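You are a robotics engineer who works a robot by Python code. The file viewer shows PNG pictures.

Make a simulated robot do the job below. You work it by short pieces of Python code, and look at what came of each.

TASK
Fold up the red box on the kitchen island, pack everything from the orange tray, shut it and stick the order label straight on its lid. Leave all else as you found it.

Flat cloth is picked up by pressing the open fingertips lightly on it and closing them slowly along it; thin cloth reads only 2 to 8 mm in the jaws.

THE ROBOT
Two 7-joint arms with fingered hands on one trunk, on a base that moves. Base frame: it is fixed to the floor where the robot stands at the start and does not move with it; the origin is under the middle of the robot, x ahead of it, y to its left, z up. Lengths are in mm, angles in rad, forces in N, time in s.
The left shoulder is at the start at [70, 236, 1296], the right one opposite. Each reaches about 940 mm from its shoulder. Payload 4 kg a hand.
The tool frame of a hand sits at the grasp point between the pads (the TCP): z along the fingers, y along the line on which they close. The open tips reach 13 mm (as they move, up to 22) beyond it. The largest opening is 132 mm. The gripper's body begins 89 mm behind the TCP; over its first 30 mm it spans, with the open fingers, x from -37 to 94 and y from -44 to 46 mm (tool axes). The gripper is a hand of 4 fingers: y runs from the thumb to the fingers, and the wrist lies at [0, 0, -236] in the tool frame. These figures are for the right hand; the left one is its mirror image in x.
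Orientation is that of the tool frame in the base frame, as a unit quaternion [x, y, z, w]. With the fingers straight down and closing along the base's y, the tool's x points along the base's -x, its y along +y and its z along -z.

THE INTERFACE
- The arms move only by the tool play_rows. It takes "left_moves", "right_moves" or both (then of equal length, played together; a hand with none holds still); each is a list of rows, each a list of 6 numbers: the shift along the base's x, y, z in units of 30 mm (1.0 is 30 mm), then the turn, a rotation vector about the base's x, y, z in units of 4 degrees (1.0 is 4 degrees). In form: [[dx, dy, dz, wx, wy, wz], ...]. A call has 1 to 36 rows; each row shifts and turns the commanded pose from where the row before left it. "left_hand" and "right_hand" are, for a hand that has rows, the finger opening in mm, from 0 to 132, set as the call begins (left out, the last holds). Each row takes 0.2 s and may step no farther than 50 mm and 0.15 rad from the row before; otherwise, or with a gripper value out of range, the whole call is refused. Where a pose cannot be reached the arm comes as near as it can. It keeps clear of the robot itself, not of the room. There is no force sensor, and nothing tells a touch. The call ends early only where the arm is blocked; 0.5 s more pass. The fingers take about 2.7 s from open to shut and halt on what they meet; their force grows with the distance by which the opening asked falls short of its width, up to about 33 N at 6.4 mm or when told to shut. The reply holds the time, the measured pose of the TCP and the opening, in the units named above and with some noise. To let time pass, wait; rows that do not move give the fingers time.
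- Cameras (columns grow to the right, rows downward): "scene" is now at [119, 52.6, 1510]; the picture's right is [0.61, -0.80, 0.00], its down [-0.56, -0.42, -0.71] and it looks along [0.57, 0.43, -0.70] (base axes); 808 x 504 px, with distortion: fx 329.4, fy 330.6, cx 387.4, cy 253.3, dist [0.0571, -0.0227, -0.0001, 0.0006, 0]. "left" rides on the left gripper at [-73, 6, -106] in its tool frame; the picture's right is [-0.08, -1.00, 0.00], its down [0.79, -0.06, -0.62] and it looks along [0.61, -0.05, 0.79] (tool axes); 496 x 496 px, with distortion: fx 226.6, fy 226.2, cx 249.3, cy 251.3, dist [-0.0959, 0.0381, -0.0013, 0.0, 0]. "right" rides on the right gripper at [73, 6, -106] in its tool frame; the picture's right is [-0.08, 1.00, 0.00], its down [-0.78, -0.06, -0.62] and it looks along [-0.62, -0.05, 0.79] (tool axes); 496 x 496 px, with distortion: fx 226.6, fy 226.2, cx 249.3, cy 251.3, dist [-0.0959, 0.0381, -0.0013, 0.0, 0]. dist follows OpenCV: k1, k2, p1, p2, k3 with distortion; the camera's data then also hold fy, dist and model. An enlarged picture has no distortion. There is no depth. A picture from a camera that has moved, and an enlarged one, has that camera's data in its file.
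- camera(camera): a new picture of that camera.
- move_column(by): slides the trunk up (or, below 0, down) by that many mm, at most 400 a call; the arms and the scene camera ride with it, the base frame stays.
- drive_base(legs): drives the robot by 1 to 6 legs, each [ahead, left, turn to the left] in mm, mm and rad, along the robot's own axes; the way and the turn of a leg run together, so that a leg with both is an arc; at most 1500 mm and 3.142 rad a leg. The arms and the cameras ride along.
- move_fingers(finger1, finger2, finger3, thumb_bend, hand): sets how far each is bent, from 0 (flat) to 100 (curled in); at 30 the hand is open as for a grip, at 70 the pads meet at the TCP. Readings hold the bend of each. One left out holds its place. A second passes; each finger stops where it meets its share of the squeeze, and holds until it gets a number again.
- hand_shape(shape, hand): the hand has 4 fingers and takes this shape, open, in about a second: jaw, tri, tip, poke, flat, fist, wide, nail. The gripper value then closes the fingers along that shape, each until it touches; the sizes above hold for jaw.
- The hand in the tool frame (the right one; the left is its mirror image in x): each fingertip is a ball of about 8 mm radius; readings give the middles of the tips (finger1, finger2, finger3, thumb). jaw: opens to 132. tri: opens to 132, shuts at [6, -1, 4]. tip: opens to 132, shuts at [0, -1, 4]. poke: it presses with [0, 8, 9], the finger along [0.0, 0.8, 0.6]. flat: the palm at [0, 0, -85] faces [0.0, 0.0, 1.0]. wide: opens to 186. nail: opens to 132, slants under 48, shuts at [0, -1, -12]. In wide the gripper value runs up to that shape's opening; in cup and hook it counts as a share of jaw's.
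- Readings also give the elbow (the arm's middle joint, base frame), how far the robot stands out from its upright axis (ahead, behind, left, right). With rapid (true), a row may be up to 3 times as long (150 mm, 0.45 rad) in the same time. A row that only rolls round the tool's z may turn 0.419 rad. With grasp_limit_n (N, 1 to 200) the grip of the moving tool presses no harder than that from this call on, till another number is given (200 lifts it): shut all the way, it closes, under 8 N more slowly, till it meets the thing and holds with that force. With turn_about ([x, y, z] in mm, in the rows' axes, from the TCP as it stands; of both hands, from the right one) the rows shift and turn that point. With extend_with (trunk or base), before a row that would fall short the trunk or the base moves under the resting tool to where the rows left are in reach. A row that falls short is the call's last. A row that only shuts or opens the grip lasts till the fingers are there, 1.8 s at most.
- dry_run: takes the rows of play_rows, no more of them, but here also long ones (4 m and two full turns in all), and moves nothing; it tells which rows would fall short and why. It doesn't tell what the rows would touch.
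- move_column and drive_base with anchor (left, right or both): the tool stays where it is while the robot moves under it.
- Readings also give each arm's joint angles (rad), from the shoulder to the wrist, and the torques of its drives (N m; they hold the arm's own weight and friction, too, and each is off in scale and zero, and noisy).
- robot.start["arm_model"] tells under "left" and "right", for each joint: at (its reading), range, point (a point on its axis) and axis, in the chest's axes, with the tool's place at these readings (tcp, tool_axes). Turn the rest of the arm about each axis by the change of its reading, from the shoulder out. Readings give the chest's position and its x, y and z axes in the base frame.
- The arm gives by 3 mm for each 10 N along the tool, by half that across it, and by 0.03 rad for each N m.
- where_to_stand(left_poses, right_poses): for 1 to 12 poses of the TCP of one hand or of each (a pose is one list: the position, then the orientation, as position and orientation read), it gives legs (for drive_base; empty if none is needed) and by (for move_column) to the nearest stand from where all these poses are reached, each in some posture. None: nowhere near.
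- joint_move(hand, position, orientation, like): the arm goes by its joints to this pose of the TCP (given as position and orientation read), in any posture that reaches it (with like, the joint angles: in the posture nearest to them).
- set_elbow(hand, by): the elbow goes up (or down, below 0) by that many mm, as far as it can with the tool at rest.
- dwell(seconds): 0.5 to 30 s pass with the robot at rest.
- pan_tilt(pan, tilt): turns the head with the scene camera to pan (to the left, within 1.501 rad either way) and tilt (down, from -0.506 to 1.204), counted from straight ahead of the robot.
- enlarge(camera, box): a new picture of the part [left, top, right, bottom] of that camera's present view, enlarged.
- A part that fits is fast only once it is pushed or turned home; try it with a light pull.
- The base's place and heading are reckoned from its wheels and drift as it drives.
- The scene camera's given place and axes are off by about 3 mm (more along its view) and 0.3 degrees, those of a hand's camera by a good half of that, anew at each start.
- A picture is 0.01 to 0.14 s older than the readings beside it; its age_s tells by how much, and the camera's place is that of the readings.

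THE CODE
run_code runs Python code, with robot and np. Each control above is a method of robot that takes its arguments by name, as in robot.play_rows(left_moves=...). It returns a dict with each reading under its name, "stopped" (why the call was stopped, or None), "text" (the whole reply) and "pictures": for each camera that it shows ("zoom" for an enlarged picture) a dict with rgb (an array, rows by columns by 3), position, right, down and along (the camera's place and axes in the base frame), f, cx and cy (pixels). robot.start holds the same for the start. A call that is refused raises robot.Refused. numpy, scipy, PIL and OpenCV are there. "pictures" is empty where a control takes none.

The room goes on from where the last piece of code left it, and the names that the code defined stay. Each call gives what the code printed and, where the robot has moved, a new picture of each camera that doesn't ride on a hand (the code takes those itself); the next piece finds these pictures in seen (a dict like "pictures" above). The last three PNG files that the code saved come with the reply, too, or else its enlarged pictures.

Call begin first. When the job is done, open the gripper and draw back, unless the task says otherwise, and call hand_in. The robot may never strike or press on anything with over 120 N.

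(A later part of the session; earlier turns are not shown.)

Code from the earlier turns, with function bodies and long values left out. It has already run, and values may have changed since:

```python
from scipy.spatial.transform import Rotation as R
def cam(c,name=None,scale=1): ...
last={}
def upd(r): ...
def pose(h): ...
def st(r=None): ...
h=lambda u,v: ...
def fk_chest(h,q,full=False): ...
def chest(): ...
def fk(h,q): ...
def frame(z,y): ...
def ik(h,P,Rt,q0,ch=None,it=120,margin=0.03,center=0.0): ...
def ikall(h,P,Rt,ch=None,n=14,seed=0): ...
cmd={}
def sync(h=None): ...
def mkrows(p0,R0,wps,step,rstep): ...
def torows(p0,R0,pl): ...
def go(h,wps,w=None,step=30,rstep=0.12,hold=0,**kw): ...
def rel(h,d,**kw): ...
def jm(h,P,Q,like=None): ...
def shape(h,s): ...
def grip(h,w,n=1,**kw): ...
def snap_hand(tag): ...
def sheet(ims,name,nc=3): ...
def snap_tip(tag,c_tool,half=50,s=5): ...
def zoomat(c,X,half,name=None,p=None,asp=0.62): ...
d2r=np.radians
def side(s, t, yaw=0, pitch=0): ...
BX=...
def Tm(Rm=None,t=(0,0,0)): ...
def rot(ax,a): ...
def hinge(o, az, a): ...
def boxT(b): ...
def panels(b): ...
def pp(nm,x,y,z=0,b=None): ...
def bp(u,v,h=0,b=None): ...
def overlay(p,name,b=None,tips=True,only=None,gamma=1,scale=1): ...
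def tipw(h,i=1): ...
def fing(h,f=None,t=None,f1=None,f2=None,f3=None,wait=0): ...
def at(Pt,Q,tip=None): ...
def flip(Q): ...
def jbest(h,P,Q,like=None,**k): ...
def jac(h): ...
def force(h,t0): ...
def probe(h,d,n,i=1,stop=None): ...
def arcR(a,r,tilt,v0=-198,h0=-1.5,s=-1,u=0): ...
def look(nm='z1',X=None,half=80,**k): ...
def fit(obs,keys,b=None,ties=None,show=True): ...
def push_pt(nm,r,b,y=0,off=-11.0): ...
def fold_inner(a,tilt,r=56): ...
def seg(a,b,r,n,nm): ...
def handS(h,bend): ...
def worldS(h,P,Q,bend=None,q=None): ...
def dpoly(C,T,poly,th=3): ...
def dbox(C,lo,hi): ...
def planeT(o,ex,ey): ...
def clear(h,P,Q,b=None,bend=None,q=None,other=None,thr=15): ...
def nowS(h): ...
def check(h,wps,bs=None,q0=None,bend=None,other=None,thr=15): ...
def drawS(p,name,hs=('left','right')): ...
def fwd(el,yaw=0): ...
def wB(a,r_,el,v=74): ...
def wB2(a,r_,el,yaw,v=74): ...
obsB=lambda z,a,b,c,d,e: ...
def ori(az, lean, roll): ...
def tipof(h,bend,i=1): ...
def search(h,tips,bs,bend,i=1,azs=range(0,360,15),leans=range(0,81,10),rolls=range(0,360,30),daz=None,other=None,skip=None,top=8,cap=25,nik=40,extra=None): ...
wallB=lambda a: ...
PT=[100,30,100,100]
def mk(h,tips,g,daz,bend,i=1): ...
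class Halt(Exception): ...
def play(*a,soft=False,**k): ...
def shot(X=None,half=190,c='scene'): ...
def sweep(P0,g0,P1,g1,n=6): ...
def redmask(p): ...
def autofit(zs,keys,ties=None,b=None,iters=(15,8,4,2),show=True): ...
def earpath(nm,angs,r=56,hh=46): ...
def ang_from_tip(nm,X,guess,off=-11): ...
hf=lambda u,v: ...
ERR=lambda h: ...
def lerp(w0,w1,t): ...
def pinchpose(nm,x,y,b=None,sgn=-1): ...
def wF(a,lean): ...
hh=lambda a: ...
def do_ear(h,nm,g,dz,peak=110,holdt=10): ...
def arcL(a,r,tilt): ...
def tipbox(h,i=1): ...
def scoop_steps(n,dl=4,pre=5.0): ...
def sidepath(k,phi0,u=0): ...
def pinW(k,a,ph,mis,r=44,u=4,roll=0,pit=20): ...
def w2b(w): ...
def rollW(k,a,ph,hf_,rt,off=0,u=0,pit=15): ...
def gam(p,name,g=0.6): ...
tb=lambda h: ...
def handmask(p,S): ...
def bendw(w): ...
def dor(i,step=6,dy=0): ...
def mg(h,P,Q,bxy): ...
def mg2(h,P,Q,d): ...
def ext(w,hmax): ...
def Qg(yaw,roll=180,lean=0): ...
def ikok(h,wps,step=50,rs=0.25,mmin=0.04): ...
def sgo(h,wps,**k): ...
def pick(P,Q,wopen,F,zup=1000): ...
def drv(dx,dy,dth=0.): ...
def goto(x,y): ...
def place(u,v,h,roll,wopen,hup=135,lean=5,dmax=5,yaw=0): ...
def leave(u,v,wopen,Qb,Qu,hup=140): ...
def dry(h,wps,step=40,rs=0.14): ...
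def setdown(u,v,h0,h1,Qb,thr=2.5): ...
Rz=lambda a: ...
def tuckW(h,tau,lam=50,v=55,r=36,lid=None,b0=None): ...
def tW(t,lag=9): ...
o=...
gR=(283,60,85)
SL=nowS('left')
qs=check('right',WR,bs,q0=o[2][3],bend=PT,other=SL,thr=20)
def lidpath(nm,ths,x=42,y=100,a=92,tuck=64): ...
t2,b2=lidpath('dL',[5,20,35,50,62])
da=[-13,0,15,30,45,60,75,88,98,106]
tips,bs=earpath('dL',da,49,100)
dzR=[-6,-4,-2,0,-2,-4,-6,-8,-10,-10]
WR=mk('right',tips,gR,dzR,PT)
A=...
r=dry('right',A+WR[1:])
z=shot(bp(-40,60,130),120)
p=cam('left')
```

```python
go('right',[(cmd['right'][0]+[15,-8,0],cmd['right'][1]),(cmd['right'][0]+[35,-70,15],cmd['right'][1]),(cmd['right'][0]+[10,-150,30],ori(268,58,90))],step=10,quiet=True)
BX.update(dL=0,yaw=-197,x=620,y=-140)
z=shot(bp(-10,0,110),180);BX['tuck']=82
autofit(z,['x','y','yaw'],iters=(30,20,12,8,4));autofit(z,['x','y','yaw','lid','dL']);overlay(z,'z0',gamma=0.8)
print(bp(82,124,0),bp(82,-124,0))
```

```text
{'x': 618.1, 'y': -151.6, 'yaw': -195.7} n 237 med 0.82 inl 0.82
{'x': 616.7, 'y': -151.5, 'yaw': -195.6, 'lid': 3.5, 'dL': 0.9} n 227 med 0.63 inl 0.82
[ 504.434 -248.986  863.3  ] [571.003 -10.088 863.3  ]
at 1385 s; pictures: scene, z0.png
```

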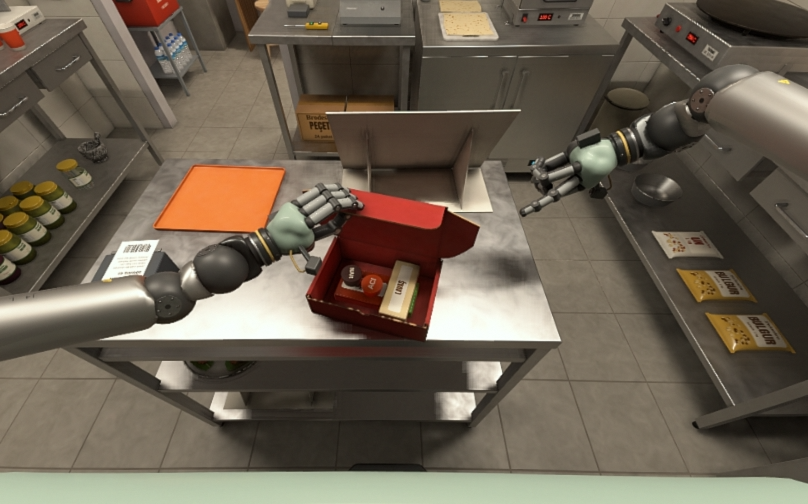

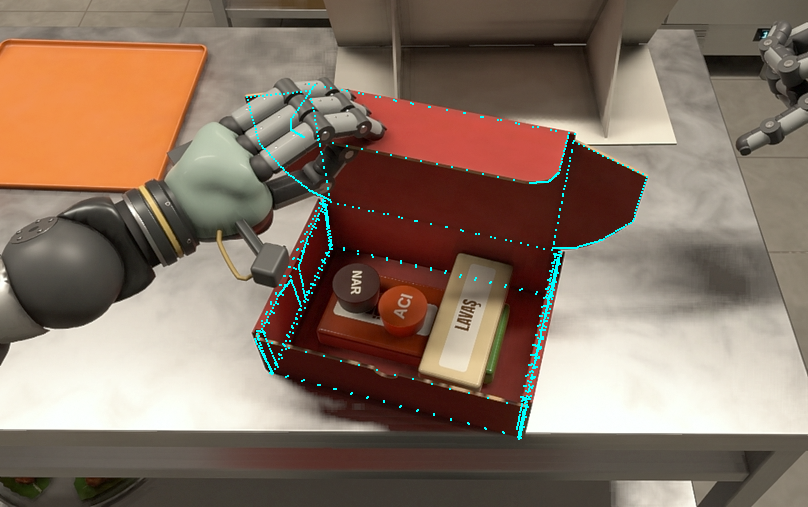

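```python
T=panels(BX)['tuck'][0];Hp=T[:3,3];ax=np.cross(T[:3,0],T[:3,2]);ax/=np.linalg.norm(ax)
def rot_about(w,Hp,ax,deg,degQ=None):
    Rr=R.from_rotvec(ax*d2r(deg));Rq=R.from_rotvec(ax*d2r(deg if degQ is None else degQ));return (Hp+Rr.apply(w[0]-Hp),Rq*w[1])
w_=cmd['left'];w1=rot_about(w_,Hp,ax,-18,-26);print(w_[0],w1[0],w1[1].apply([0,0,1]).round(2))
assert w1[0][2]>w_[0][2]
go('left',[rot_about(w_,Hp,ax,-6,-12),w1],step=4,rstep=0.06,quiet=True)
grip('left',45,n=5,quiet=True)
w2=(w1[0]-w1[1].apply([0,0,85]),w1[1]);sgo('left',[w2,(w2[0]+[0,70,10],w2[1])],step=12,quiet=True)
BX['tuck']=62
z=shot(bp(-10,0,110),180);autofit(z,['x','y','yaw','lid','dL','dR']);overlay(z,'z0',gamma=0.8)
tp=tipof('right',PT)
tips=[bp(105,105,30),bp(91,105,28),bp(91,105,28)+[30,-6,0],bp(91,105,28)+[60,-14,0]]
def shifted(dx):
    b=dict(BX);b['x']+=dx;return b
o=search('right',tips,[BX,BX,shifted(35),shifted(70)],PT,azs=range(180,260,15),leans=range(30,81,10),rolls=range(0,360,45),other=nowS('left'))
```

```text
[ 666.99  -108.446 1092.747] [ 670.543 -109.436 1105.379] [ 0.53 -0.79 -0.31]
{'x': 616.8, 'y': -152.7, 'yaw': -195.1, 'lid': 2.0, 'dL': 2.0, 'dR': 1.3} n 318 med 0.94 inl 0.82
((180, 80, 315), np.float64(19.7), np.float64(0.43), array([-0.4 ,  0.07, -0.99,  2.06,  0.97, -0.05,  2.02]))
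((210, 80, 270), np.float64(18.8), np.float64(0.38), array([-0.11,  0.65, -1.28,  2.1 ,  0.79, -0.14,  1.71]))
((195, 80, 315), np.float64(18.8), np.float64(0.3), array([-0.32,  0.37, -1.04,  2.19,  0.85, -0.2 ,  2.18]))
((180, 70, 315), np.float64(17.7), np.float64(0.34), array([-0.39, -0.01, -0.96,  2.14,  1.02, -0.28,  1.87]))
((195, 60, 270), np.float64(18.0), np.float64(0.29), array([-0.2 ,  0.28, -1.15,  2.19,  1.08, -0.62,  1.24]))
((195, 60, 225), np.float64(16.0), np.float64(0.36), array([-0.22,  0.43, -1.18,  2.13,  1.01, -0.53,  0.67]))
((195, 70, 270), np.float64(15.9), np.float64(0.38), array([-0.22,  0.35, -1.18,  2.11,  1.  , -0.37,  1.4 ]))
((210, 70, 270), np.float64(17.8), np.float64(0.27), array([-0.08,  0.66, -1.28,  2.21,  0.78, -0.42,  1.66]))
at 1394 s; pictures: scene, z0.png
```

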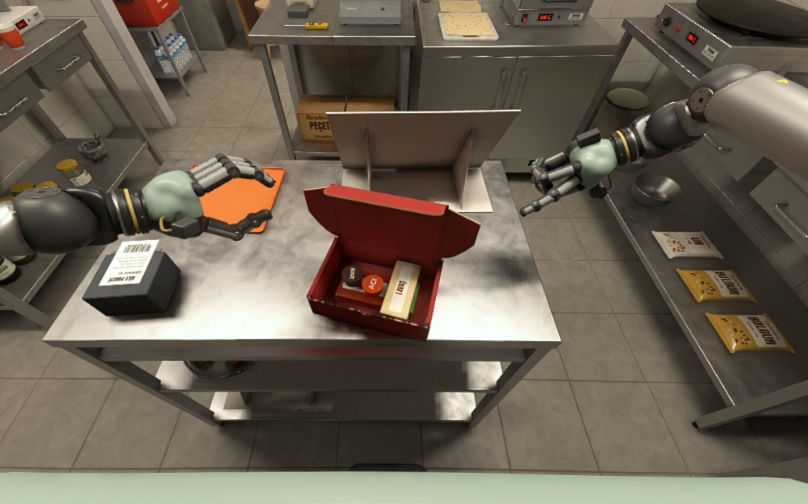

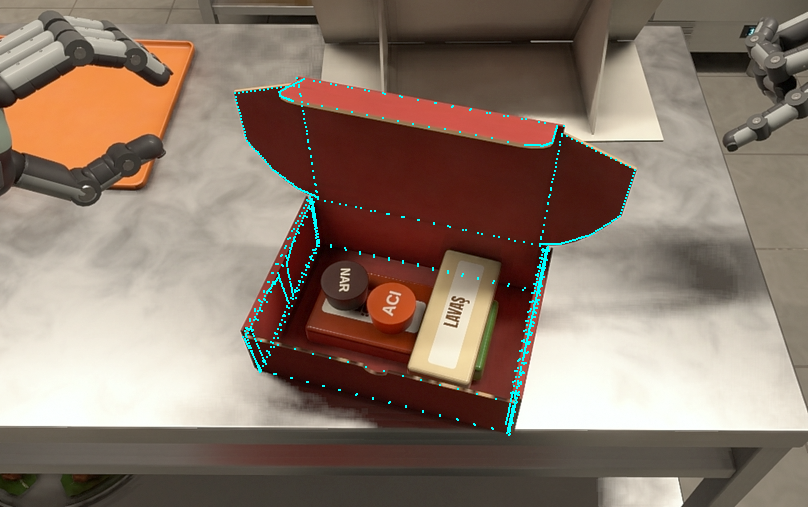

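```python
def rotb(dx,dyaw):
    b=dict(BX);b['x']+=dx;b['yaw']+=dyaw;return b
bsq=[BX,BX,rotb(15,7),rotb(32,15)]
tips=[bp(108,105,32),bp(92,105,30),bp(92,105,30,bsq[2]),bp(92,105,30,bsq[3])];print([t.round() for t in tips])
for g in [(235,55,90),(240,45,90),(225,50,120),(240,60,60)]:
    print(g);W=mk('right',tips,g,[0]*4,PT);_=check('right',W,bsq,bend=PT,thr=25)
```

```text
[array([ 485., -226.,  895.]), array([ 501., -230.,  893.]), array([ 526., -244.,  893.]), array([ 557., -257.,  893.])]
(235, 55, 90)
0 [ 543. -272.  898.] ik0/0.00 [ 0.79  1.2  -1.57  2.23 -0.08 -0.3  -0.6 ] m0.28 | L/f3m:12 eFL/f3m:14 L1/f3m:14 F/f2m:15 L2/f3m:20
1 [ 559. -276.  896.] ik0/0.00 [ 0.81  1.19 -1.56  2.19 -0.1  -0.27 -0.57] m0.32 | F/f2d:-0 eFL/f2m:1 L/f2m:4 L2/f2d:10 L1/f3m:14 table/f1m:24 base/f2tip:25
2 [ 584. -289.  896.] ik0/0.00 [ 0.85  1.18 -1.54  2.12 -0.15 -0.2  -0.54] m0.39 | F/f2tip:1 F/f2m:2 eFL/f2d:3 L/f2d:6 L2/f2d:10 L1/f3p:20 table/cam:23 base/f2tip:25
3 [ 615. -303.  896.] ik0/0.00 [ 0.88  1.16 -1.52  2.04 -0.19 -0.13 -0.51] m0.48 | F/f2tip:1 F/f2m:4 eFL/f2d:5 L/f2d:8 L2/f2d:11 table/cam:19 L1/f3p:24 base/f2tip:25
(240, 45, 90)
0 [ 547. -266.  899.] ik0/0.00 [ 0.98  1.12 -1.57  2.22 -0.43 -0.34 -0.4 ] m0.29 | L/f3m:-0 eFL/f3m:1 L1/f3m:1 L2/f3m:7 F/f2m:12
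1 [ 563. -270.  897.] ik0/0.00 [ 0.99  1.11 -1.56  2.18 -0.44 -0.31 -0.4 ] m0.34 | F/f2m:-4 eFL/f2m:-2 L/f3m:-0 L1/f3m:2 L2/f3m:7 eBL/f3m:19 base/f2tip:25
2 [ 588. -284.  897.] ik0/0.00 [ 1.02  1.11 -1.55  2.11 -0.47 -0.23 -0.4 ] m0.41 | F/f2m:-2 eFL/f2m:-0 L/f2m:3 L2/f2d:9 L1/f3p:9 base/f2tip:25
3 [ 619. -298.  897.] ik0/0.00 [ 1.05  1.09 -1.53  2.01 -0.5  -0.15 -0.41] m0.50 | F/f2tip:1 F/f2m:1 eFL/f2m:2 L/f2m:6 L2/f2d:10 L1/f3p:15 base/f2tip:25
(225, 50, 120)
0 [ 511. -291.  870.] ik0/0.00 [ 0.64  1.21 -1.59  2.31  0.08 -0.53 -0.12] m0.20 | F/f2tip:16 table/thp:19 eFL/f2d:20 L/f2d:23
1 [ 526. -295.  868.] ik0/0.00 [ 0.67  1.2  -1.57  2.27  0.03 -0.5  -0.08] m0.24 | F/f2tip:1 F/f2m:4 eFL/f2d:4 L/f2d:7 L2/f2d:11 table/thp:12 base/f2tip:25
2 [ 552. -308.  868.] ik0/0.00 [ 0.71  1.21 -1.55  2.22 -0.04 -0.44 -0.02] m0.29 | table/f1m:-1 F/f2tip:1 eFL/f2d:6 F/f2m:6 L/f2d:9 L2/f2tip:12 base/f2tip:25
3 [ 582. -322.  868.] ik0/0.00 [ 0.76  1.2  -1.52  2.14 -0.11 -0.37  0.04] m0.37 | table/f1m:-1 F/f2tip:1 eFL/f2d:7 F/f2m:8 L/f2d:10 L2/f2tip:12 base/f2tip:25
(240, 60, 60)
0 [ 548. -246.  930.] ik0/0.00 [ 0.88  1.18 -1.62  2.24 -0.07 -0.2  -1.12] m0.28 | L/thm:6 L1/thm:6 eFL/thm:9 L2/thm:12 F/f2m:14
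1 [ 563. -250.  928.] ik0/0.00 [ 0.9   1.17 -1.61  2.19 -0.09 -0.17 -1.1 ] m0.32 | F/f2m:-1 eFL/f2m:-1 L/f2m:2 L1/thm:6 L2/f2d:9 base/f2tip:25
2 [ 588. -263.  928.] ik0/0.00 [ 0.93  1.16 -1.59  2.12 -0.13 -0.1  -1.07] m0.39 | F/f2d:1 eFL/f2m:2 L/f2m:5 L2/f2d:10 L1/thm:12 base/f2tip:25
3 [ 619. -277.  928.] ik0/0.00 [ 0.97  1.14 -1.57  2.04 -0.17 -0.03 -1.04] m0.48 | F/f2tip:1 F/f2m:3 eFL/f2d:4 L/f2d:7 L2/f2d:11 L1/f3p:14 base/f2tip:25
at 1394 s; pictures: none, as the robot has not moved
```

```python
gP=(220,62,85);W=mk('right',tips,gP,[0]*4,PT)
A=[(np.array([640,-430,1040.]),ori(250,60,88)),(W[0][0]+[-5,-60,50],W[0][1]),W[0]]
out=check('right',mkrows(*cmd['right'],A,60,0.4)+W[1:],None,bend=PT,thr=20)
r=dry('right',A+W[1:]);assert 'every row' in r['text']
```

```text
0 [ 689. -431. 1056.] ik0/0.00 [ 1.37  1.19 -1.48  1.55 -0.81  0.76 -0.79] m0.65 | 
1 [ 640. -430. 1040.] ik0/0.00 [ 1.19  1.4  -1.41  1.86 -0.56  0.58 -0.61] m0.65 | 
2 [ 602. -401. 1011.] ik0/0.00 [ 1.04  1.51 -1.45  2.12 -0.3   0.28 -0.52] m0.40 | 
3 [ 564. -372.  982.] ik0/0.00 [ 0.9   1.54 -1.56  2.3  -0.04 -0.03 -0.56] m0.21 | 
4 [ 526. -343.  953.] ik0/0.00 [ 0.74  1.46 -1.71  2.42  0.33 -0.32 -0.77] m0.09 | 
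5 [ 529. -313.  928.] ik0/0.00 [ 0.7   1.32 -1.74  2.37  0.4  -0.39 -0.84] m0.14 | F/f2tip:14 eFL/f2tip:15 L/f2tip:18
6 [ 531. -283.  903.] ik0/0.00 [ 0.66  1.18 -1.75  2.31  0.47 -0.44 -0.89] m0.21 | F/f2tip:16
7 [ 547. -287.  901.] ik0/0.00 [ 0.7   1.18 -1.73  2.27  0.42 -0.42 -0.84] m0.24 | F/f2tip:1 eFL/f2d:5 F/f2m:5 L/f2d:8 L2/f2tip:12
8 [ 572. -301.  901.] ik0/0.00 [ 0.75  1.2  -1.71  2.22  0.34 -0.38 -0.75] m0.29 | eFL/f2d:-8 L2/f2tip:-7 L/f2d:-7 F/f2d:6 L2/f2m:7
9 [ 603. -315.  901.] ik0/0.00 [ 0.8   1.2  -1.68  2.15  0.26 -0.33 -0.67] m0.36 | L/f2d:-7 eFL/f2tip:-7 L2/f2tip:-7 eFL/f2m:7 table/cam:14
13 every row is in reach
right fingertips at the last pose, as now bent (base frame): [[582.0, -365.0, 906.0], [566.0, -262.0, 894.0], [596.0, -348.0, 946.0], [560.0, -319.0, 920.0]]
at 1394 s; pictures: scene
```

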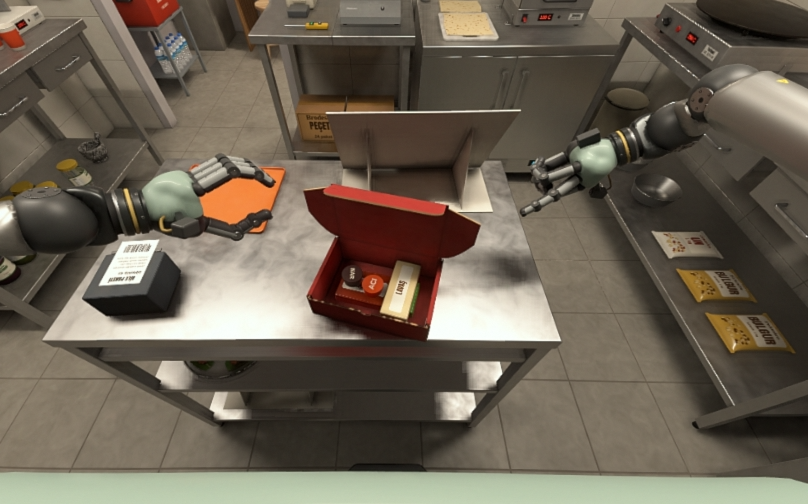

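```python
fing('right',f2=30)
A[1]=(A[1][0]+[-8,0,0],A[1][1]);A[2]=(A[2][0]+[-4,0,0],A[2][1])
go('right',A,step=22,rstep=0.12,quiet=True);print(tb('right')[1])
go('right',W[1:3],step=5,quiet=True)
z=shot(bp(-10,0,110),180);BX.update(x=BX['x']+12,yaw=BX['yaw']+6);autofit(z,['x','y','yaw'],iters=(25,15,8,4,2));overlay(z,'z0',gamma=0.8);print(tb('right')[1])
```

```text
right bend [100.0, 30.0, 100.0, 100.0] [[23.3, -22.5, -43.7], [-0.7, 74.1, 4.6], [-23.8, -22.0, -44.5], [0.8, 26.4, -39.2]]
[110.  106.2  35.8]
{'x': 636.6, 'y': -156.2, 'yaw': -188.0} n 257 med 0.82 inl 0.8
[ 92.3 103.9  32. ]
at 1403 s; pictures: scene, z0.png
```

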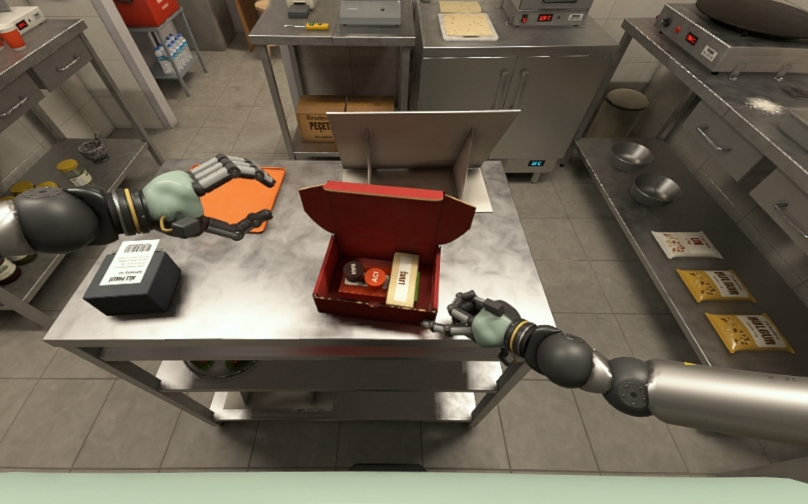

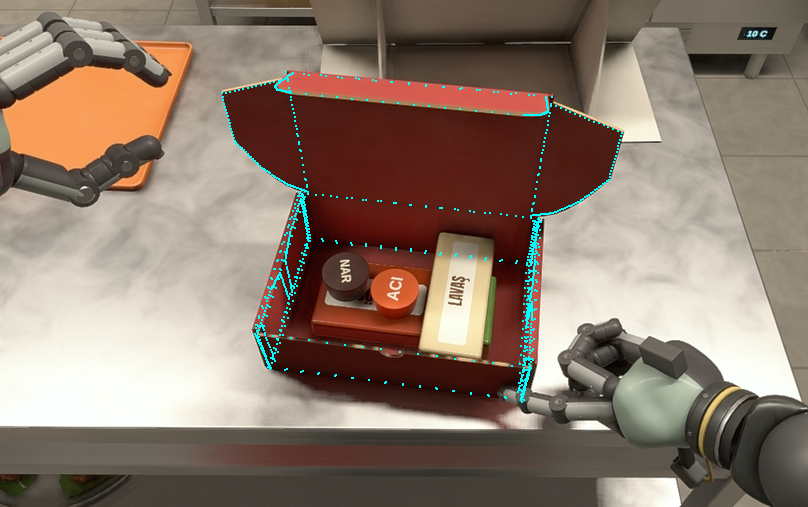

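```python
rel('right',[32,-6,0],step=5,quiet=True)
go('right',[(cmd['right'][0]+[-12,-15,3],cmd['right'][1]),(cmd['right'][0]+[-5,-90,70],cmd['right'][1]),(np.array([630,-440,1060.]),ori(255,55,88))],step=15,quiet=True)
grip('right',132,n=9,quiet=True);grip('right',45,n=8,quiet=True)
z=shot(bp(-10,0,110),180);BX.update(x=BX['x']+19,yaw=BX['yaw']+7);autofit(z,['x','y','yaw'],iters=(25,15,8,4,2));autofit(z,['x','y','yaw','lid','dL','dR']);overlay(z,'z0',gamma=0.8)
def dustW(h,a,lag=0,lam=45,x=35,y=88,flip=False,b0=None,lid=None):
    nm='dL' if h=='right' else 'dR';b=dict(b0 or BX);b['dL']=b['dR']=a
    if lid is not None:b['lid']=lid
    T=panels(b)[nm][0];sg=np.sign(panels(b)[nm][1][2][1]);X=(T@np.array([x,sg*y,-1.5,1]))[:3]
    b2=dict(b);b2[nm]=a+lag;T=panels(b2)[nm][0]
    ax=np.cos(d2r(lam))*T[:3,0]+np.sin(d2r(lam))*sg*T[:3,1]
    return at(X,frame(-ax,T[:3,2]*(1 if flip else -1)),np.array([0,-0.7,4.5])),b
for h in('left','right'):
  for fl in(False,True):
    D=[dustW(h,a,lg,flip=fl) for a,lg in((0,0),(25,10),(50,10),(75,10),(100,10))]
    o=ikall(h,*D[2][0]);print(h,fl,[(round(a[0],2)) for a in o[:3]])
    if o:_=check(h,[d[0] for d in D],[d[1] for d in D],q0=o[0][1],bend=[68]*4,thr=25)
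```

```text
{'x': 657.9, 'y': -156.2, 'yaw': -180.5} n 237 med 1.16 inl 0.78
{'x': 654.9, 'y': -156.7, 'yaw': -180.3, 'lid': -0.0, 'dL': 2.5, 'dR': 0.7} n 236 med 0.88 inl 0.78
left False [np.float64(0.2), np.float64(0.15), np.float64(0.09)]
0 [ 742.   -7. 1026.] ik68/0.16 [ 0.93 -0.37  0.89  1.23 -0.27 -1.98 -0.04] m0.03 | dR/thtip:2 lid/f1tip:13 dR/thm:15
1 [ 725.  -11. 1027.] ik12/0.04 [ 0.54 -0.37  0.37  1.82  0.51 -1.98 -0.05] m0.03 | dR/f3tip:-0 dR/f3m:12 lid/f1tip:17
2 [ 712.  -21. 1027.] ik0/0.00 [ 0.32 -0.27  0.04  2.06  0.65 -1.78  0.41] m0.14 | dR/f3tip:-0 dR/f3m:12 lid/f1tip:17
3 [ 704.  -35. 1028.] ik0/0.00 [ 0.37  0.27 -0.59  2.13  0.77 -1.65  1.37] m0.35 | dR/f3tip:-0 dR/f3m:12 lid/f1tip:17
4 [ 703.  -52. 1028.] ik0/0.00 [ 0.85  0.48 -1.2   2.01  0.68 -1.9   2.33] m0.10 | dR/f3tip:-0 dR/f3m:12 tuck/palm:12 lid/f1tip:16
left True [np.float64(0.46), np.float64(0.44), np.float64(0.28)]
0 [ 740.   -7. 1026.] ik0/0.00 [ 1.61  0.73 -1.78  1.22 -0.97  0.78 -0.87] m0.50 | dR/thtip:2 lid/f3tip:13 dR/thm:15
1 [ 724.  -12. 1027.] ik0/0.00 [ 1.41  1.02 -1.5   1.8  -0.78  0.09 -0.18] m0.69 | dR/f3tip:-0 lid/f3tip:10 dR/thm:12
2 [ 711.  -22. 1027.] ik0/0.00 [ 1.4   1.   -1.49  2.05 -0.84 -0.41  0.33] m0.46 | dR/f3tip:-0 lid/f3tip:9 dR/thm:12
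3 [ 704.  -37. 1028.] ik0/0.00 [ 1.46  0.73 -1.52  2.08 -1.29 -0.78  1.13] m0.17 | dR/f3tip:-0 lid/f3tip:9 dR/thm:12 tuck/f3p:19
4 [ 704.  -53. 1028.] ik0/0.00 [ 1.89  0.25 -2.04  1.92 -1.43 -0.52  2.04] m0.03 | dR/f3tip:-0 lid/f3tip:5 tuck/f3p:9 lid/f3m:10 dR/thm:12
right False [np.float64(0.3), np.float64(0.24), np.float64(0.17)]
0 [ 741. -307. 1026.] ik36/0.17 [ 1.75  0.46 -2.54  0.98  0.39  1.16 -2.97] m0.03 | dL/thtip:2 lid/f1tip:13 dL/thm:15
1 [ 724. -303. 1027.] ik0/0.00 [ 2.1   0.74 -2.53  1.86 -0.14  0.14 -2.94] m0.03 | dL/f3tip:-0 dL/f3m:12 lid/f1tip:17
2 [ 711. -293. 1027.] ik0/0.00 [ 2.13  0.67 -2.47  2.08 -0.34 -0.35 -2.45] m0.10 | dL/f3tip:-0 dL/f3m:12 lid/f1tip:17
3 [ 703. -278. 1028.] ik0/0.00 [ 2.1   0.36 -2.32  2.1  -0.83 -0.56 -1.63] m0.24 | dL/f3tip:-0 dL/f3m:12 lid/f1tip:17
4 [ 702. -262. 1028.] ik0/0.00 [ 2.04  0.04 -2.22  1.89 -1.27 -0.36 -0.99] m0.20 | dL/f3tip:-0 dL/f3m:12 tuck/palm:12 lid/f1tip:16
right True [np.float64(0.47), np.float64(0.27), np.float64(0.18)]
0 [ 739. -307. 1026.] ik0/0.00 [ 1.49  0.7  -1.55  1.23 -1.1   0.63 -0.89] m0.37 | dL/thtip:2 lid/f3tip:13 dL/thm:15
1 [ 723. -302. 1027.] ik0/0.00 [ 1.28  0.95 -1.31  1.82 -0.88 -0.02 -0.16] m0.59 | dL/f3tip:-0 lid/f3tip:10 dL/thm:12
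2 [ 710. -292. 1027.] ik0/0.00 [ 1.27  0.9  -1.31  2.04 -0.97 -0.51  0.37] m0.47 | dL/f3tip:-0 lid/f3tip:9 dL/thm:12
3 [ 703. -277. 1028.] ik0/0.00 [ 1.41  0.6  -1.45  2.04 -1.44 -0.82  1.24] m0.03 | dL/f3tip:-0 lid/f3tip:9 dL/thm:12 tuck/f3p:19
4 [ 703. -261. 1028.] ik0/0.00 [ 1.9   0.13 -2.06  1.86 -1.43 -0.46  2.1 ] m0.03 | dL/f3tip:-0 lid/f3tip:5 tuck/f3p:9 lid/f3m:10 dL/thm:12
at 1415 s; pictures: scene, z0.png
```

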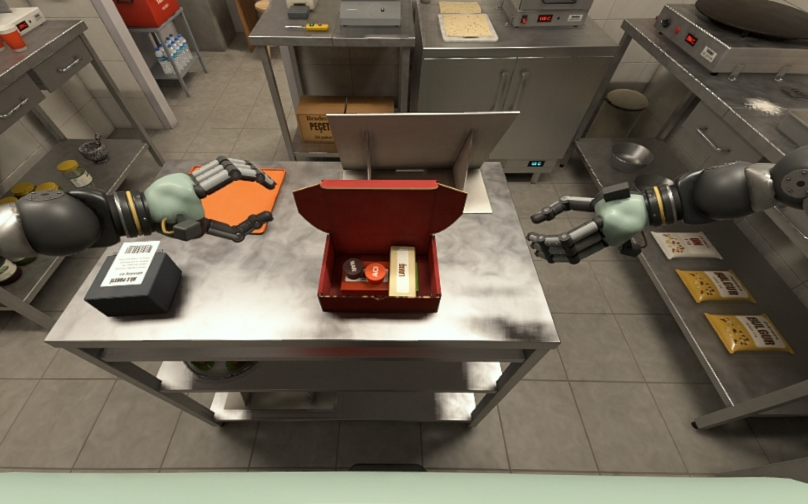

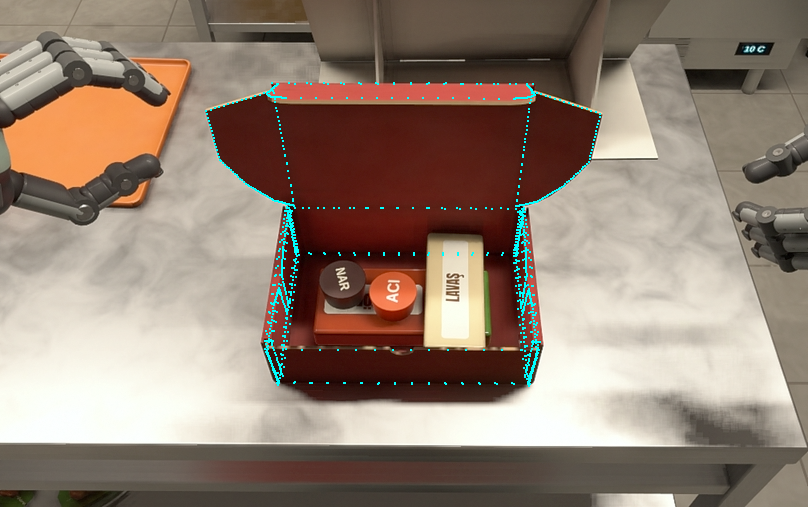

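```python
r=upd(robot.move_column(by=80,anchor='both'));sync();print(r['stopped'],last['chest position'])
BX.update(dL=1.5,dR=1.5,tuck=63)
SD=[(1.5,0),(5,8),(20,10),(35,10),(50,10),(65,10),(75,10),(84,10)]
DW={h:[dustW(h,a,lg,flip=True,lam=47,x=36) for a,lg in SD] for h in('left','right')}
qq={}
for h in('left','right'):
    o=ikall(h,*DW[h][0][0]);q=o[0][1];qq[h]=[]
    for d in DW[h]:
        q,ep,er=ik(h,*d[0],q);qq[h].append(q)
for h,g in(('left','right'),('right','left')):
    for i in(0,4,7):
        _=check(h,[DW[h][i][0]],[DW[h][i][1]],q0=qq[h][i],bend=[68]*4,other=worldS(g,*DW[g][i][0],bend=[68]*4,q=qq[g][i]),thr=60 if i==7 else 20)
pre={h:(DW[h][0][0][0]-DW[h][0][0][1].apply([0,0,70]),DW[h][0][0][1]) for h in DW}
AL=[(np.array([650,80,1130.]),ori(110,60,130)),(pre['left'][0]+[-20,20,10],pre['left'][1]),pre['left']]
print('left approach',np.degrees((AL[0][1]*cmd['left'][1].inv()).magnitude()),np.degrees((AL[1][1]*AL[0][1].inv()).magnitude()),cmd['left'][1].apply([0,1,0]).round(2),AL[0][1].apply([0,1,0]).round(2),AL[1][1].apply([0,1,0]).round(2))
```

```text
None [108.6, -172.2, 1373.6]
0 [ 739.   -6. 1026.] ik0/0.00 [ 1.72  0.65 -2.3   1.27 -0.34  0.82 -0.51] m0.27 | dR/thtip:2 lid/f3tip:14
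0 [ 711.  -21. 1027.] ik0/0.00 [ 1.7   0.89 -2.12  1.98 -0.45 -0.39  0.35] m0.45 | dR/f3tip:-0 lid/f3tip:10
0 [ 702.  -43. 1028.] ik0/0.00 [ 1.65  0.52 -1.98  1.97 -1.13 -0.78  1.45] m0.34 | dR/f3tip:-0 lid/f3tip:8 dR/thm:12 tuck/f3p:13 lid/f3m:18
0 [ 738. -308. 1026.] ik0/0.00 [ 1.4   0.67 -1.61  1.19 -0.99  0.57 -0.9 ] m0.48 | dL/thtip:2 lid/f3tip:14
0 [ 709. -292. 1027.] ik0/0.00 [ 1.14  0.88 -1.37  1.96 -0.81 -0.56  0.22] m0.55 | dL/f3tip:-0 lid/f3tip:10
0 [ 701. -271. 1028.] ik0/0.00 [ 1.37  0.47 -1.6   1.89 -1.42 -0.92  1.44] m0.04 | dL/f3tip:-0 lid/f3tip:8 dL/thm:12 tuck/f3p:13 lid/f3m:18
left approach 35.415797886742695 150.7120205292517 [ 0.36 -0.12  0.93] [ 0.83 -0.04  0.56] [-1.   -0.02  0.04]
at 1417 s; pictures: scene
```

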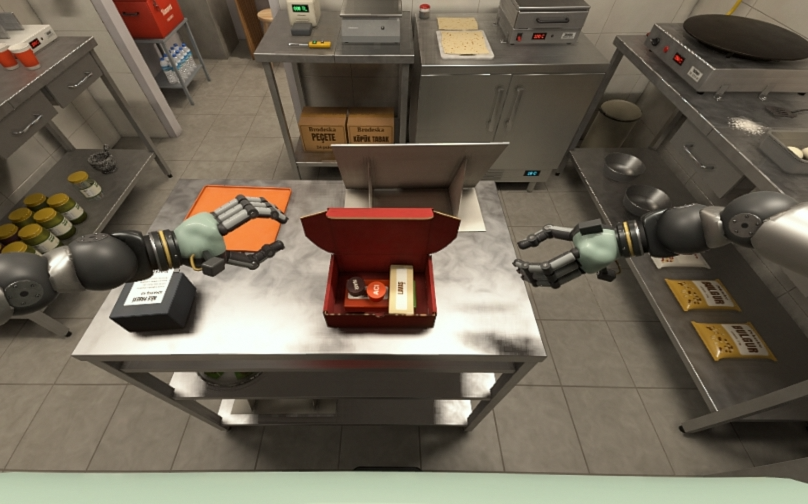

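```python
AL=[(np.array([650,75,1120.]),ori(105,55,215)),(pre['left'][0]+[-20,20,10],pre['left'][1]),pre['left']]
AR=[(pre['right'][0]+[-20,-20,10],pre['right'][1]),pre['right']]
for h,A in(('left',AL),('right',AR)):
    _=check(h,mkrows(*cmd[h],A+[DW[h][0][0]],70,0.6),bend=bendw(45),thr=25)
    r=dry(h,A+[d[0] for d in DW[h]],step=60,rs=0.3)
```

```text
0 [ 638.   53. 1131.] ik0/0.00 [ 1.42  1.42 -1.74  1.94 -0.31  0.53  0.93] m0.57 | 
1 [ 650.   75. 1120.] ik0/0.00 [ 1.57  1.3  -1.76  1.78 -0.63  0.62  0.36] m0.73 | 
2 [ 685.   68. 1104.] ik0/0.00 [ 1.66  1.07 -1.88  1.52 -0.75  0.76 -0.25] m0.69 | 
3 [ 720.   61. 1087.] ik0/0.00 [ 1.76  0.84 -2.07  1.31 -0.78  0.86 -0.81] m0.49 | 
4 [ 740.   41. 1077.] ik0/0.00 [ 1.72  0.76 -2.06  1.22 -0.75  0.87 -0.79] m0.50 | 
5 [ 739.   -6. 1026.] ik0/0.00 [ 1.6   0.69 -2.01  1.23 -0.67  0.77 -0.73] m0.56 | dR/thtip:21
18 every row is in reach
left fingertips at the last pose, as now bent (base frame): [[690.0, -74.0, 1010.0], [708.0, -73.0, 1024.0], [725.0, -72.0, 1040.0], [703.0, -11.0, 1026.0]]
0 [ 675. -408. 1075.] ik0/0.00 [ 1.35  1.1  -1.5   1.57 -0.92  0.59 -0.84] m0.55 | 
1 [ 719. -375. 1087.] ik0/0.00 [ 1.5   0.83 -1.58  1.29 -1.13  0.64 -0.95] m0.34 | 
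2 [ 739. -355. 1077.] ik0/0.00 [ 1.49  0.75 -1.6   1.19 -1.11  0.64 -0.96] m0.36 | 
3 [ 738. -308. 1026.] ik0/0.00 [ 1.39  0.67 -1.58  1.19 -1.01  0.56 -0.91] m0.46 | dL/thtip:21
12 every row is in reach
right fingertips at the last pose, as now bent (base frame): [[690.0, -241.0, 1009.0], [707.0, -243.0, 1024.0], [725.0, -244.0, 1039.0], [701.0, -304.0, 1026.0]]
at 1417 s; pictures: scene
```

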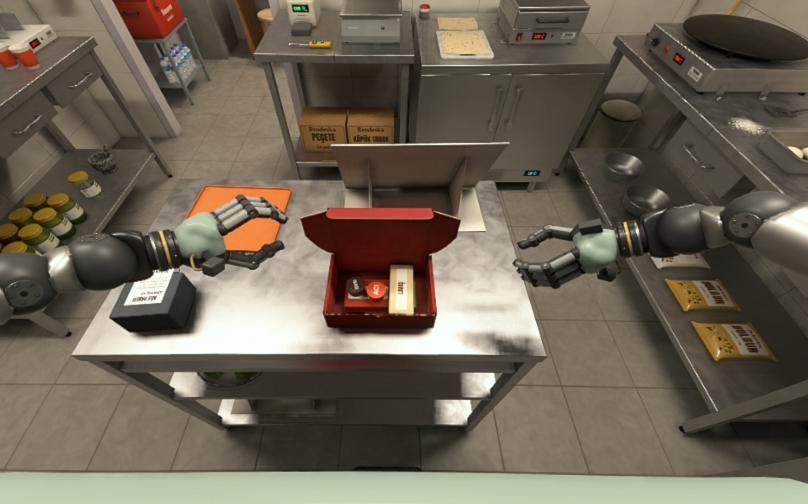

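```python
go('left',AL,w=45,step=25,rstep=0.14,quiet=True);go('right',AR,w=45,step=25,rstep=0.14,quiet=True);sync()
def go2(wl,wr,step=6,rstep=0.07,**k):
    pl=[];pr=[];l0,r0=cmd['left'],cmd['right']
    for a,b in zip(wl,wr):
        n=max(len(mkrows(*l0,[a],step,rstep)),len(mkrows(*r0,[b],step,rstep)))
        for i in range(1,n+1):
            pl.append((l0[0]+(a[0]-l0[0])*i/n,R.from_rotvec((a[1]*l0[1].inv()).as_rotvec()*i/n)*l0[1]))
            pr.append((r0[0]+(b[0]-r0[0])*i/n,R.from_rotvec((b[1]*r0[1].inv()).as_rotvec()*i/n)*r0[1]))
        l0,r0=a,b
    return play(pl,pr,**k)
go2([DW['left'][0][0]],[DW['right'][0][0]],step=10)
p=cam('left');overlay(p,'z1',gamma=0.7);p=cam('right');overlay(p,'z2',gamma=0.7)
z=shot(bp(-50,0,140),150);overlay(z,'z0',gamma=0.8)
```

```text
t=1425.6 stopped=None
 left p=[739.3, -7.5, 1027.0] y=[-1.   -0.02  0.04] z=[-0.01 -0.68 -0.73] w=44.1 jaw
 right p=[739.9, -307.8, 1025.6] y=[-1.    0.03  0.04] z=[-0.    0.68 -0.73] w=43.6 jaw
   left err [-0.1 -1.   0.8] [ 0.1 -0.2 -0. ] q [ 1.58  0.72 -1.96  1.26 -0.7   0.73 -0.75]
   right err [ 1.8 -0.2 -0.6] [-0.1 -0.3 -0.1] q [ 1.39  0.69 -1.59  1.22 -0.99  0.56 -0.9 ]
at 1426 s; pictures: scene, z1.png, z2.png, z0.png
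```

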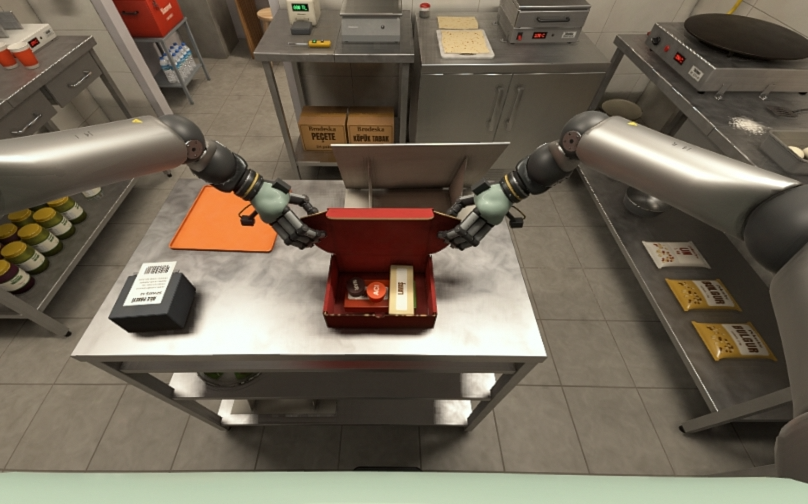

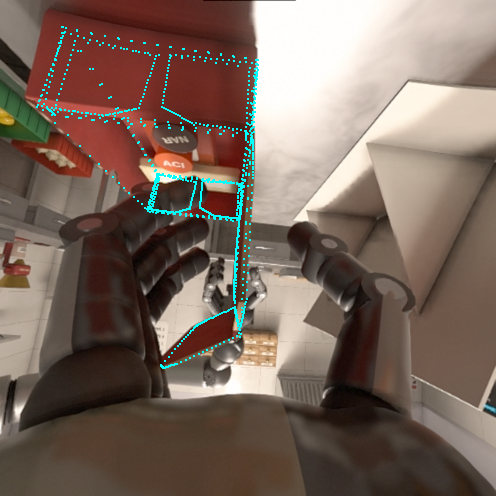

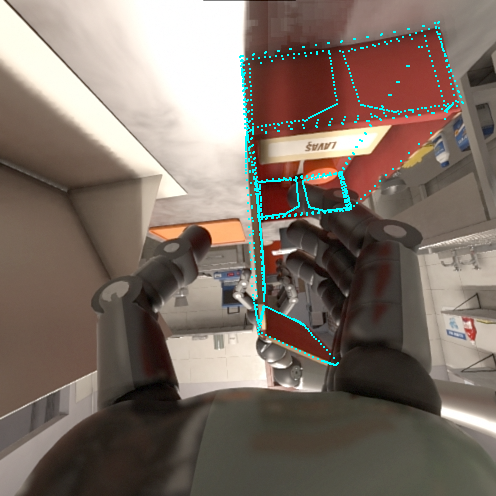

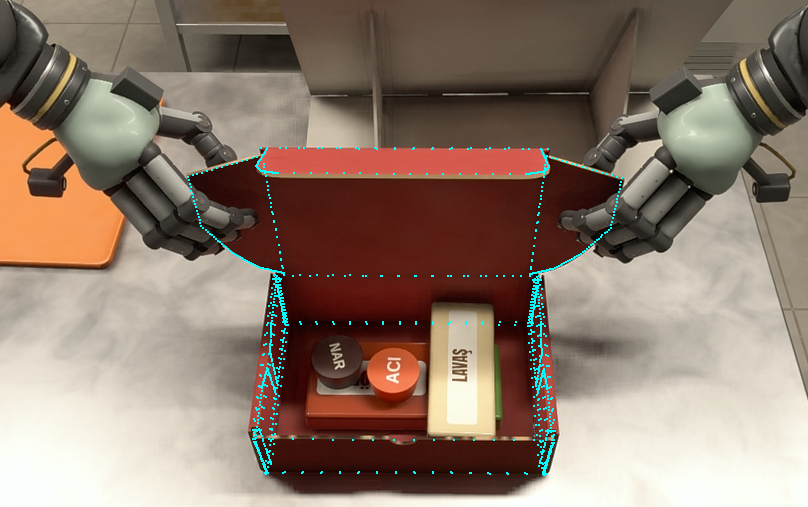

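```python
play([cmd['left']]*6,[cmd['right']]*6,lw=0,rw=0,grasp_limit_n=32,quiet=True)
print(last['left_fingertips'],last['right_fingertips'])
go2([d[0] for d in DW['left'][1:4]],[d[0] for d in DW['right'][1:4]],step=5,rstep=0.06,quiet=True)
print(last['left_fingertips'],last['right_fingertips'],(pose('left')[0]-cmd['left'][0]).round(1),(pose('right')[0]-cmd['right'][0]).round(1))
BX.update(dL=35,dR=35)
p=cam('left');overlay(p,'z1',gamma=0.7)
z=shot(bp(-40,0,130),150);overlay(z,'z0',gamma=0.8)
```

```text
[[-23.1, 6.1, 4.1], [-0.3, 5.0, 4.7], [23.2, 5.5, 4.2], [0.4, -8.8, 2.1]] [[23.2, 5.4, 5.0], [0.3, 5.0, 4.8], [-23.8, 4.5, 4.8], [0.1, -10.0, 3.3]]
[[-22.7, 4.2, 3.2], [-0.3, 5.0, 4.7], [23.6, 6.7, 4.7], [-0.5, -9.0, 3.8]] [[22.8, 3.7, 3.6], [0.3, 5.0, 4.8], [-22.6, 6.0, 5.2], [0.1, -10.0, 3.3]] [-0.9 -2.8  0.3] [-0.3  2.3 -0.3]
at 1432 s; pictures: scene, z1.png, z0.png
```

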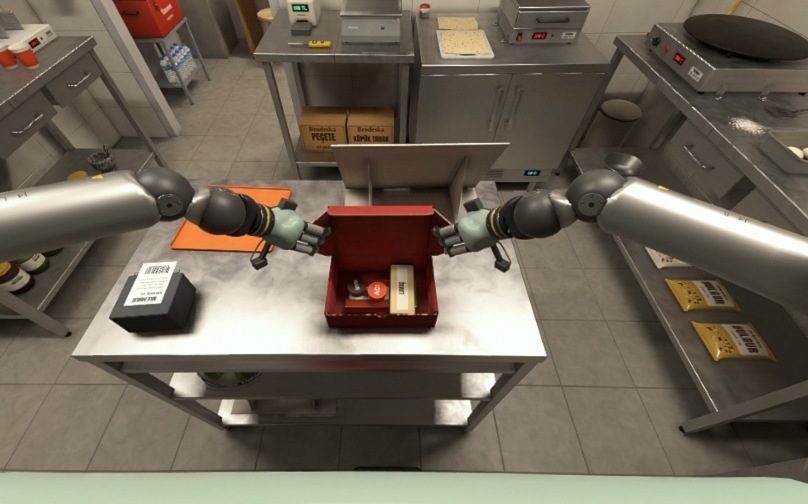

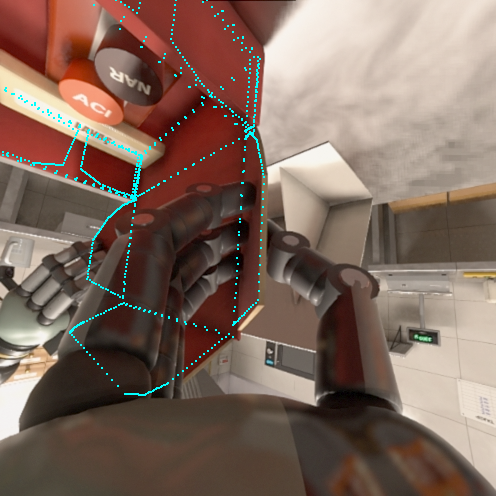

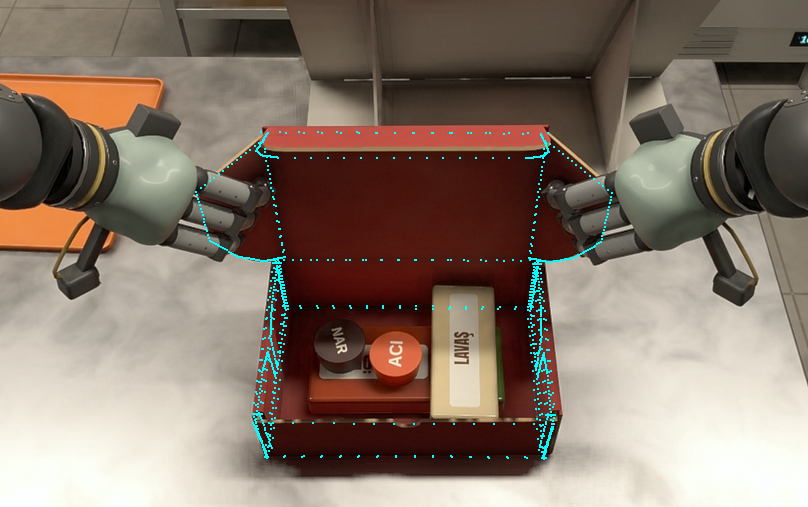

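```python
SD=[(45,5),(57,5),(70,5),(81,5),(90,5)]
DW={h:[dustW(h,a,lg,flip=True,lam=47,x=36) for a,lg in SD] for h in('left','right')}
go2([d[0] for d in DW['left']],[d[0] for d in DW['right']],step=5,rstep=0.06,soft=True)
BX.update(dL=90,dR=90)
p=cam('left');overlay(p,'z1',gamma=0.7);p=cam('right');overlay(p,'z2',gamma=0.7)
z=shot(bp(-40,0,130),150);overlay(z,'z0',gamma=0.8)
```

```text
t=1435.7 stopped=None
 left p=[701.9, -47.7, 1026.8] y=[ 0.08 -1.   -0.  ] z=[ 0.64  0.06 -0.76] w=0.7 jaw
 right p=[702.3, -266.6, 1027.0] y=[ 0.09  1.   -0.01] z=[ 0.65 -0.06 -0.75] w=0.0 jaw
   left err [-0.1 -1.4 -0.9] [-0.   0.4 -0. ] q [ 1.45  0.54 -1.72  1.95 -1.33 -0.88  1.43]
   right err [ 1.2  0.8 -0.7] [-0.2 -0.3  0.3] q [ 1.34  0.46 -1.57  1.89 -1.48 -0.95  1.48]
at 1436 s; pictures: scene, z1.png, z2.png, z0.png
```

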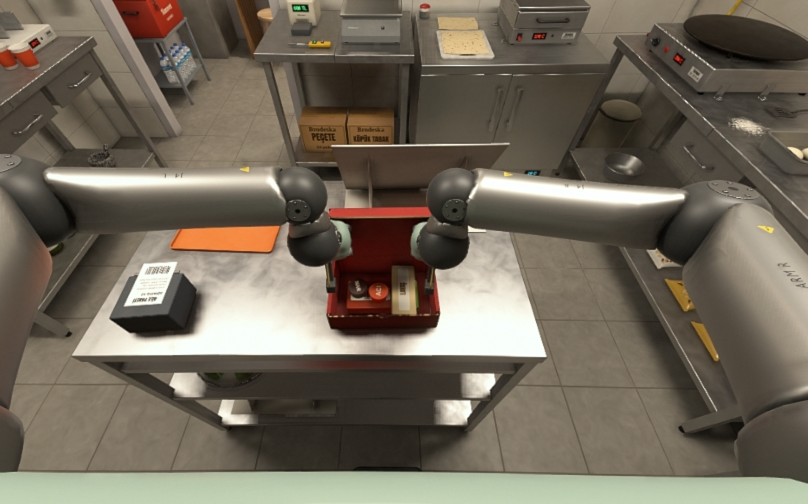

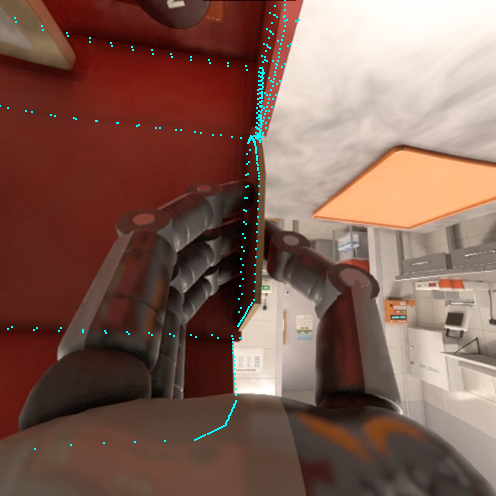

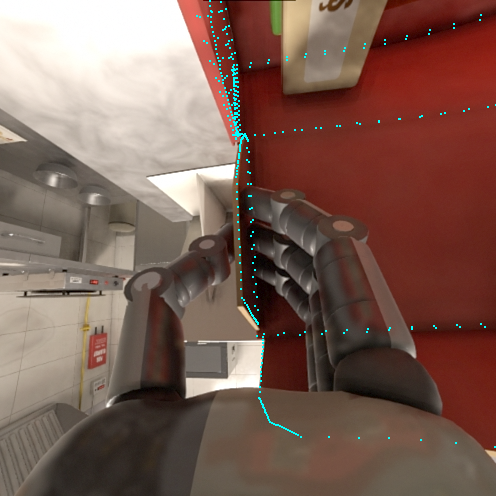

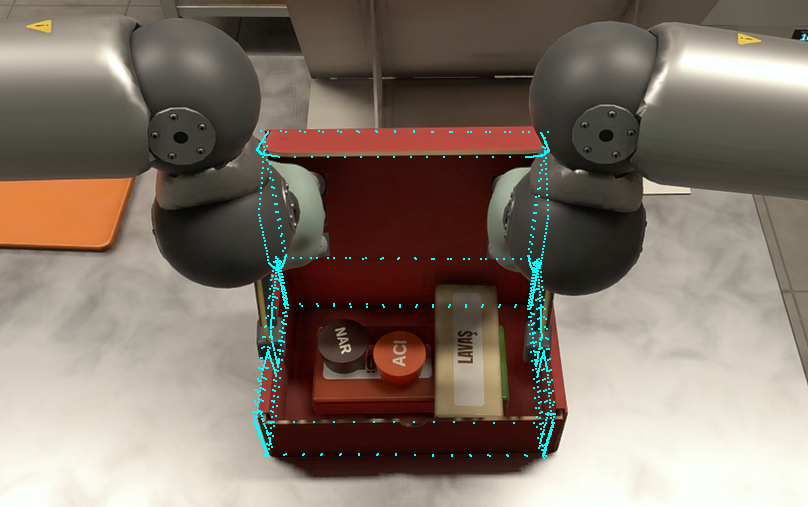

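```python
upd(robot.dwell(seconds=10))
SD=[(82,2),(71,0)]
DW={h:[dustW(h,a,lg,flip=True,lam=47,x=36) for a,lg in SD] for h in('left','right')}
go2([d[0] for d in DW['left']],[d[0] for d in DW['right']],step=5,rstep=0.06,quiet=True)
BX.update(dL=70,dR=70)
outs={h:(cmd[h][0]-cmd[h][1].apply([0,0,75]),cmd[h][1]) for h in DW}
for h in DW:_=check(h,[cmd[h],lerp(cmd[h],outs[h],0.5),outs[h]],bend=bendw(26),thr=20)
play([cmd['left']]*4,[cmd['right']]*4,lw=26,rw=26,quiet=True)
z=shot(bp(-40,0,130),150);overlay(z,'z0',gamma=0.8)
```

```text
0 [ 704.  -33. 1028.] ik0/0.00 [ 1.44  0.87 -1.77  2.02 -0.71 -0.65  0.54] m0.49 | dR/thtip:11 lid/f3tip:15
1 [ 681.  -25. 1056.] ik0/0.00 [ 1.49  0.93 -1.75  2.13 -0.81 -0.65  0.62] m0.38 | dR/thtip:11
2 [ 658.  -16. 1084.] ik0/0.00 [ 1.55  0.98 -1.73  2.24 -0.91 -0.64  0.72] m0.27 | 
0 [ 703. -280. 1028.] ik0/0.00 [ 1.35  0.78 -1.65  2.   -0.83 -0.73  0.6 ] m0.51 | dL/thtip:11 lid/f3tip:15
1 [ 680. -289. 1056.] ik0/0.00 [ 1.4   0.82 -1.62  2.12 -0.95 -0.73  0.71] m0.40 | dL/thtip:11
2 [ 657. -297. 1084.] ik0/0.00 [ 1.46  0.86 -1.59  2.23 -1.07 -0.71  0.84] m0.29 |
at 1450 s; pictures: scene, z0.png
```

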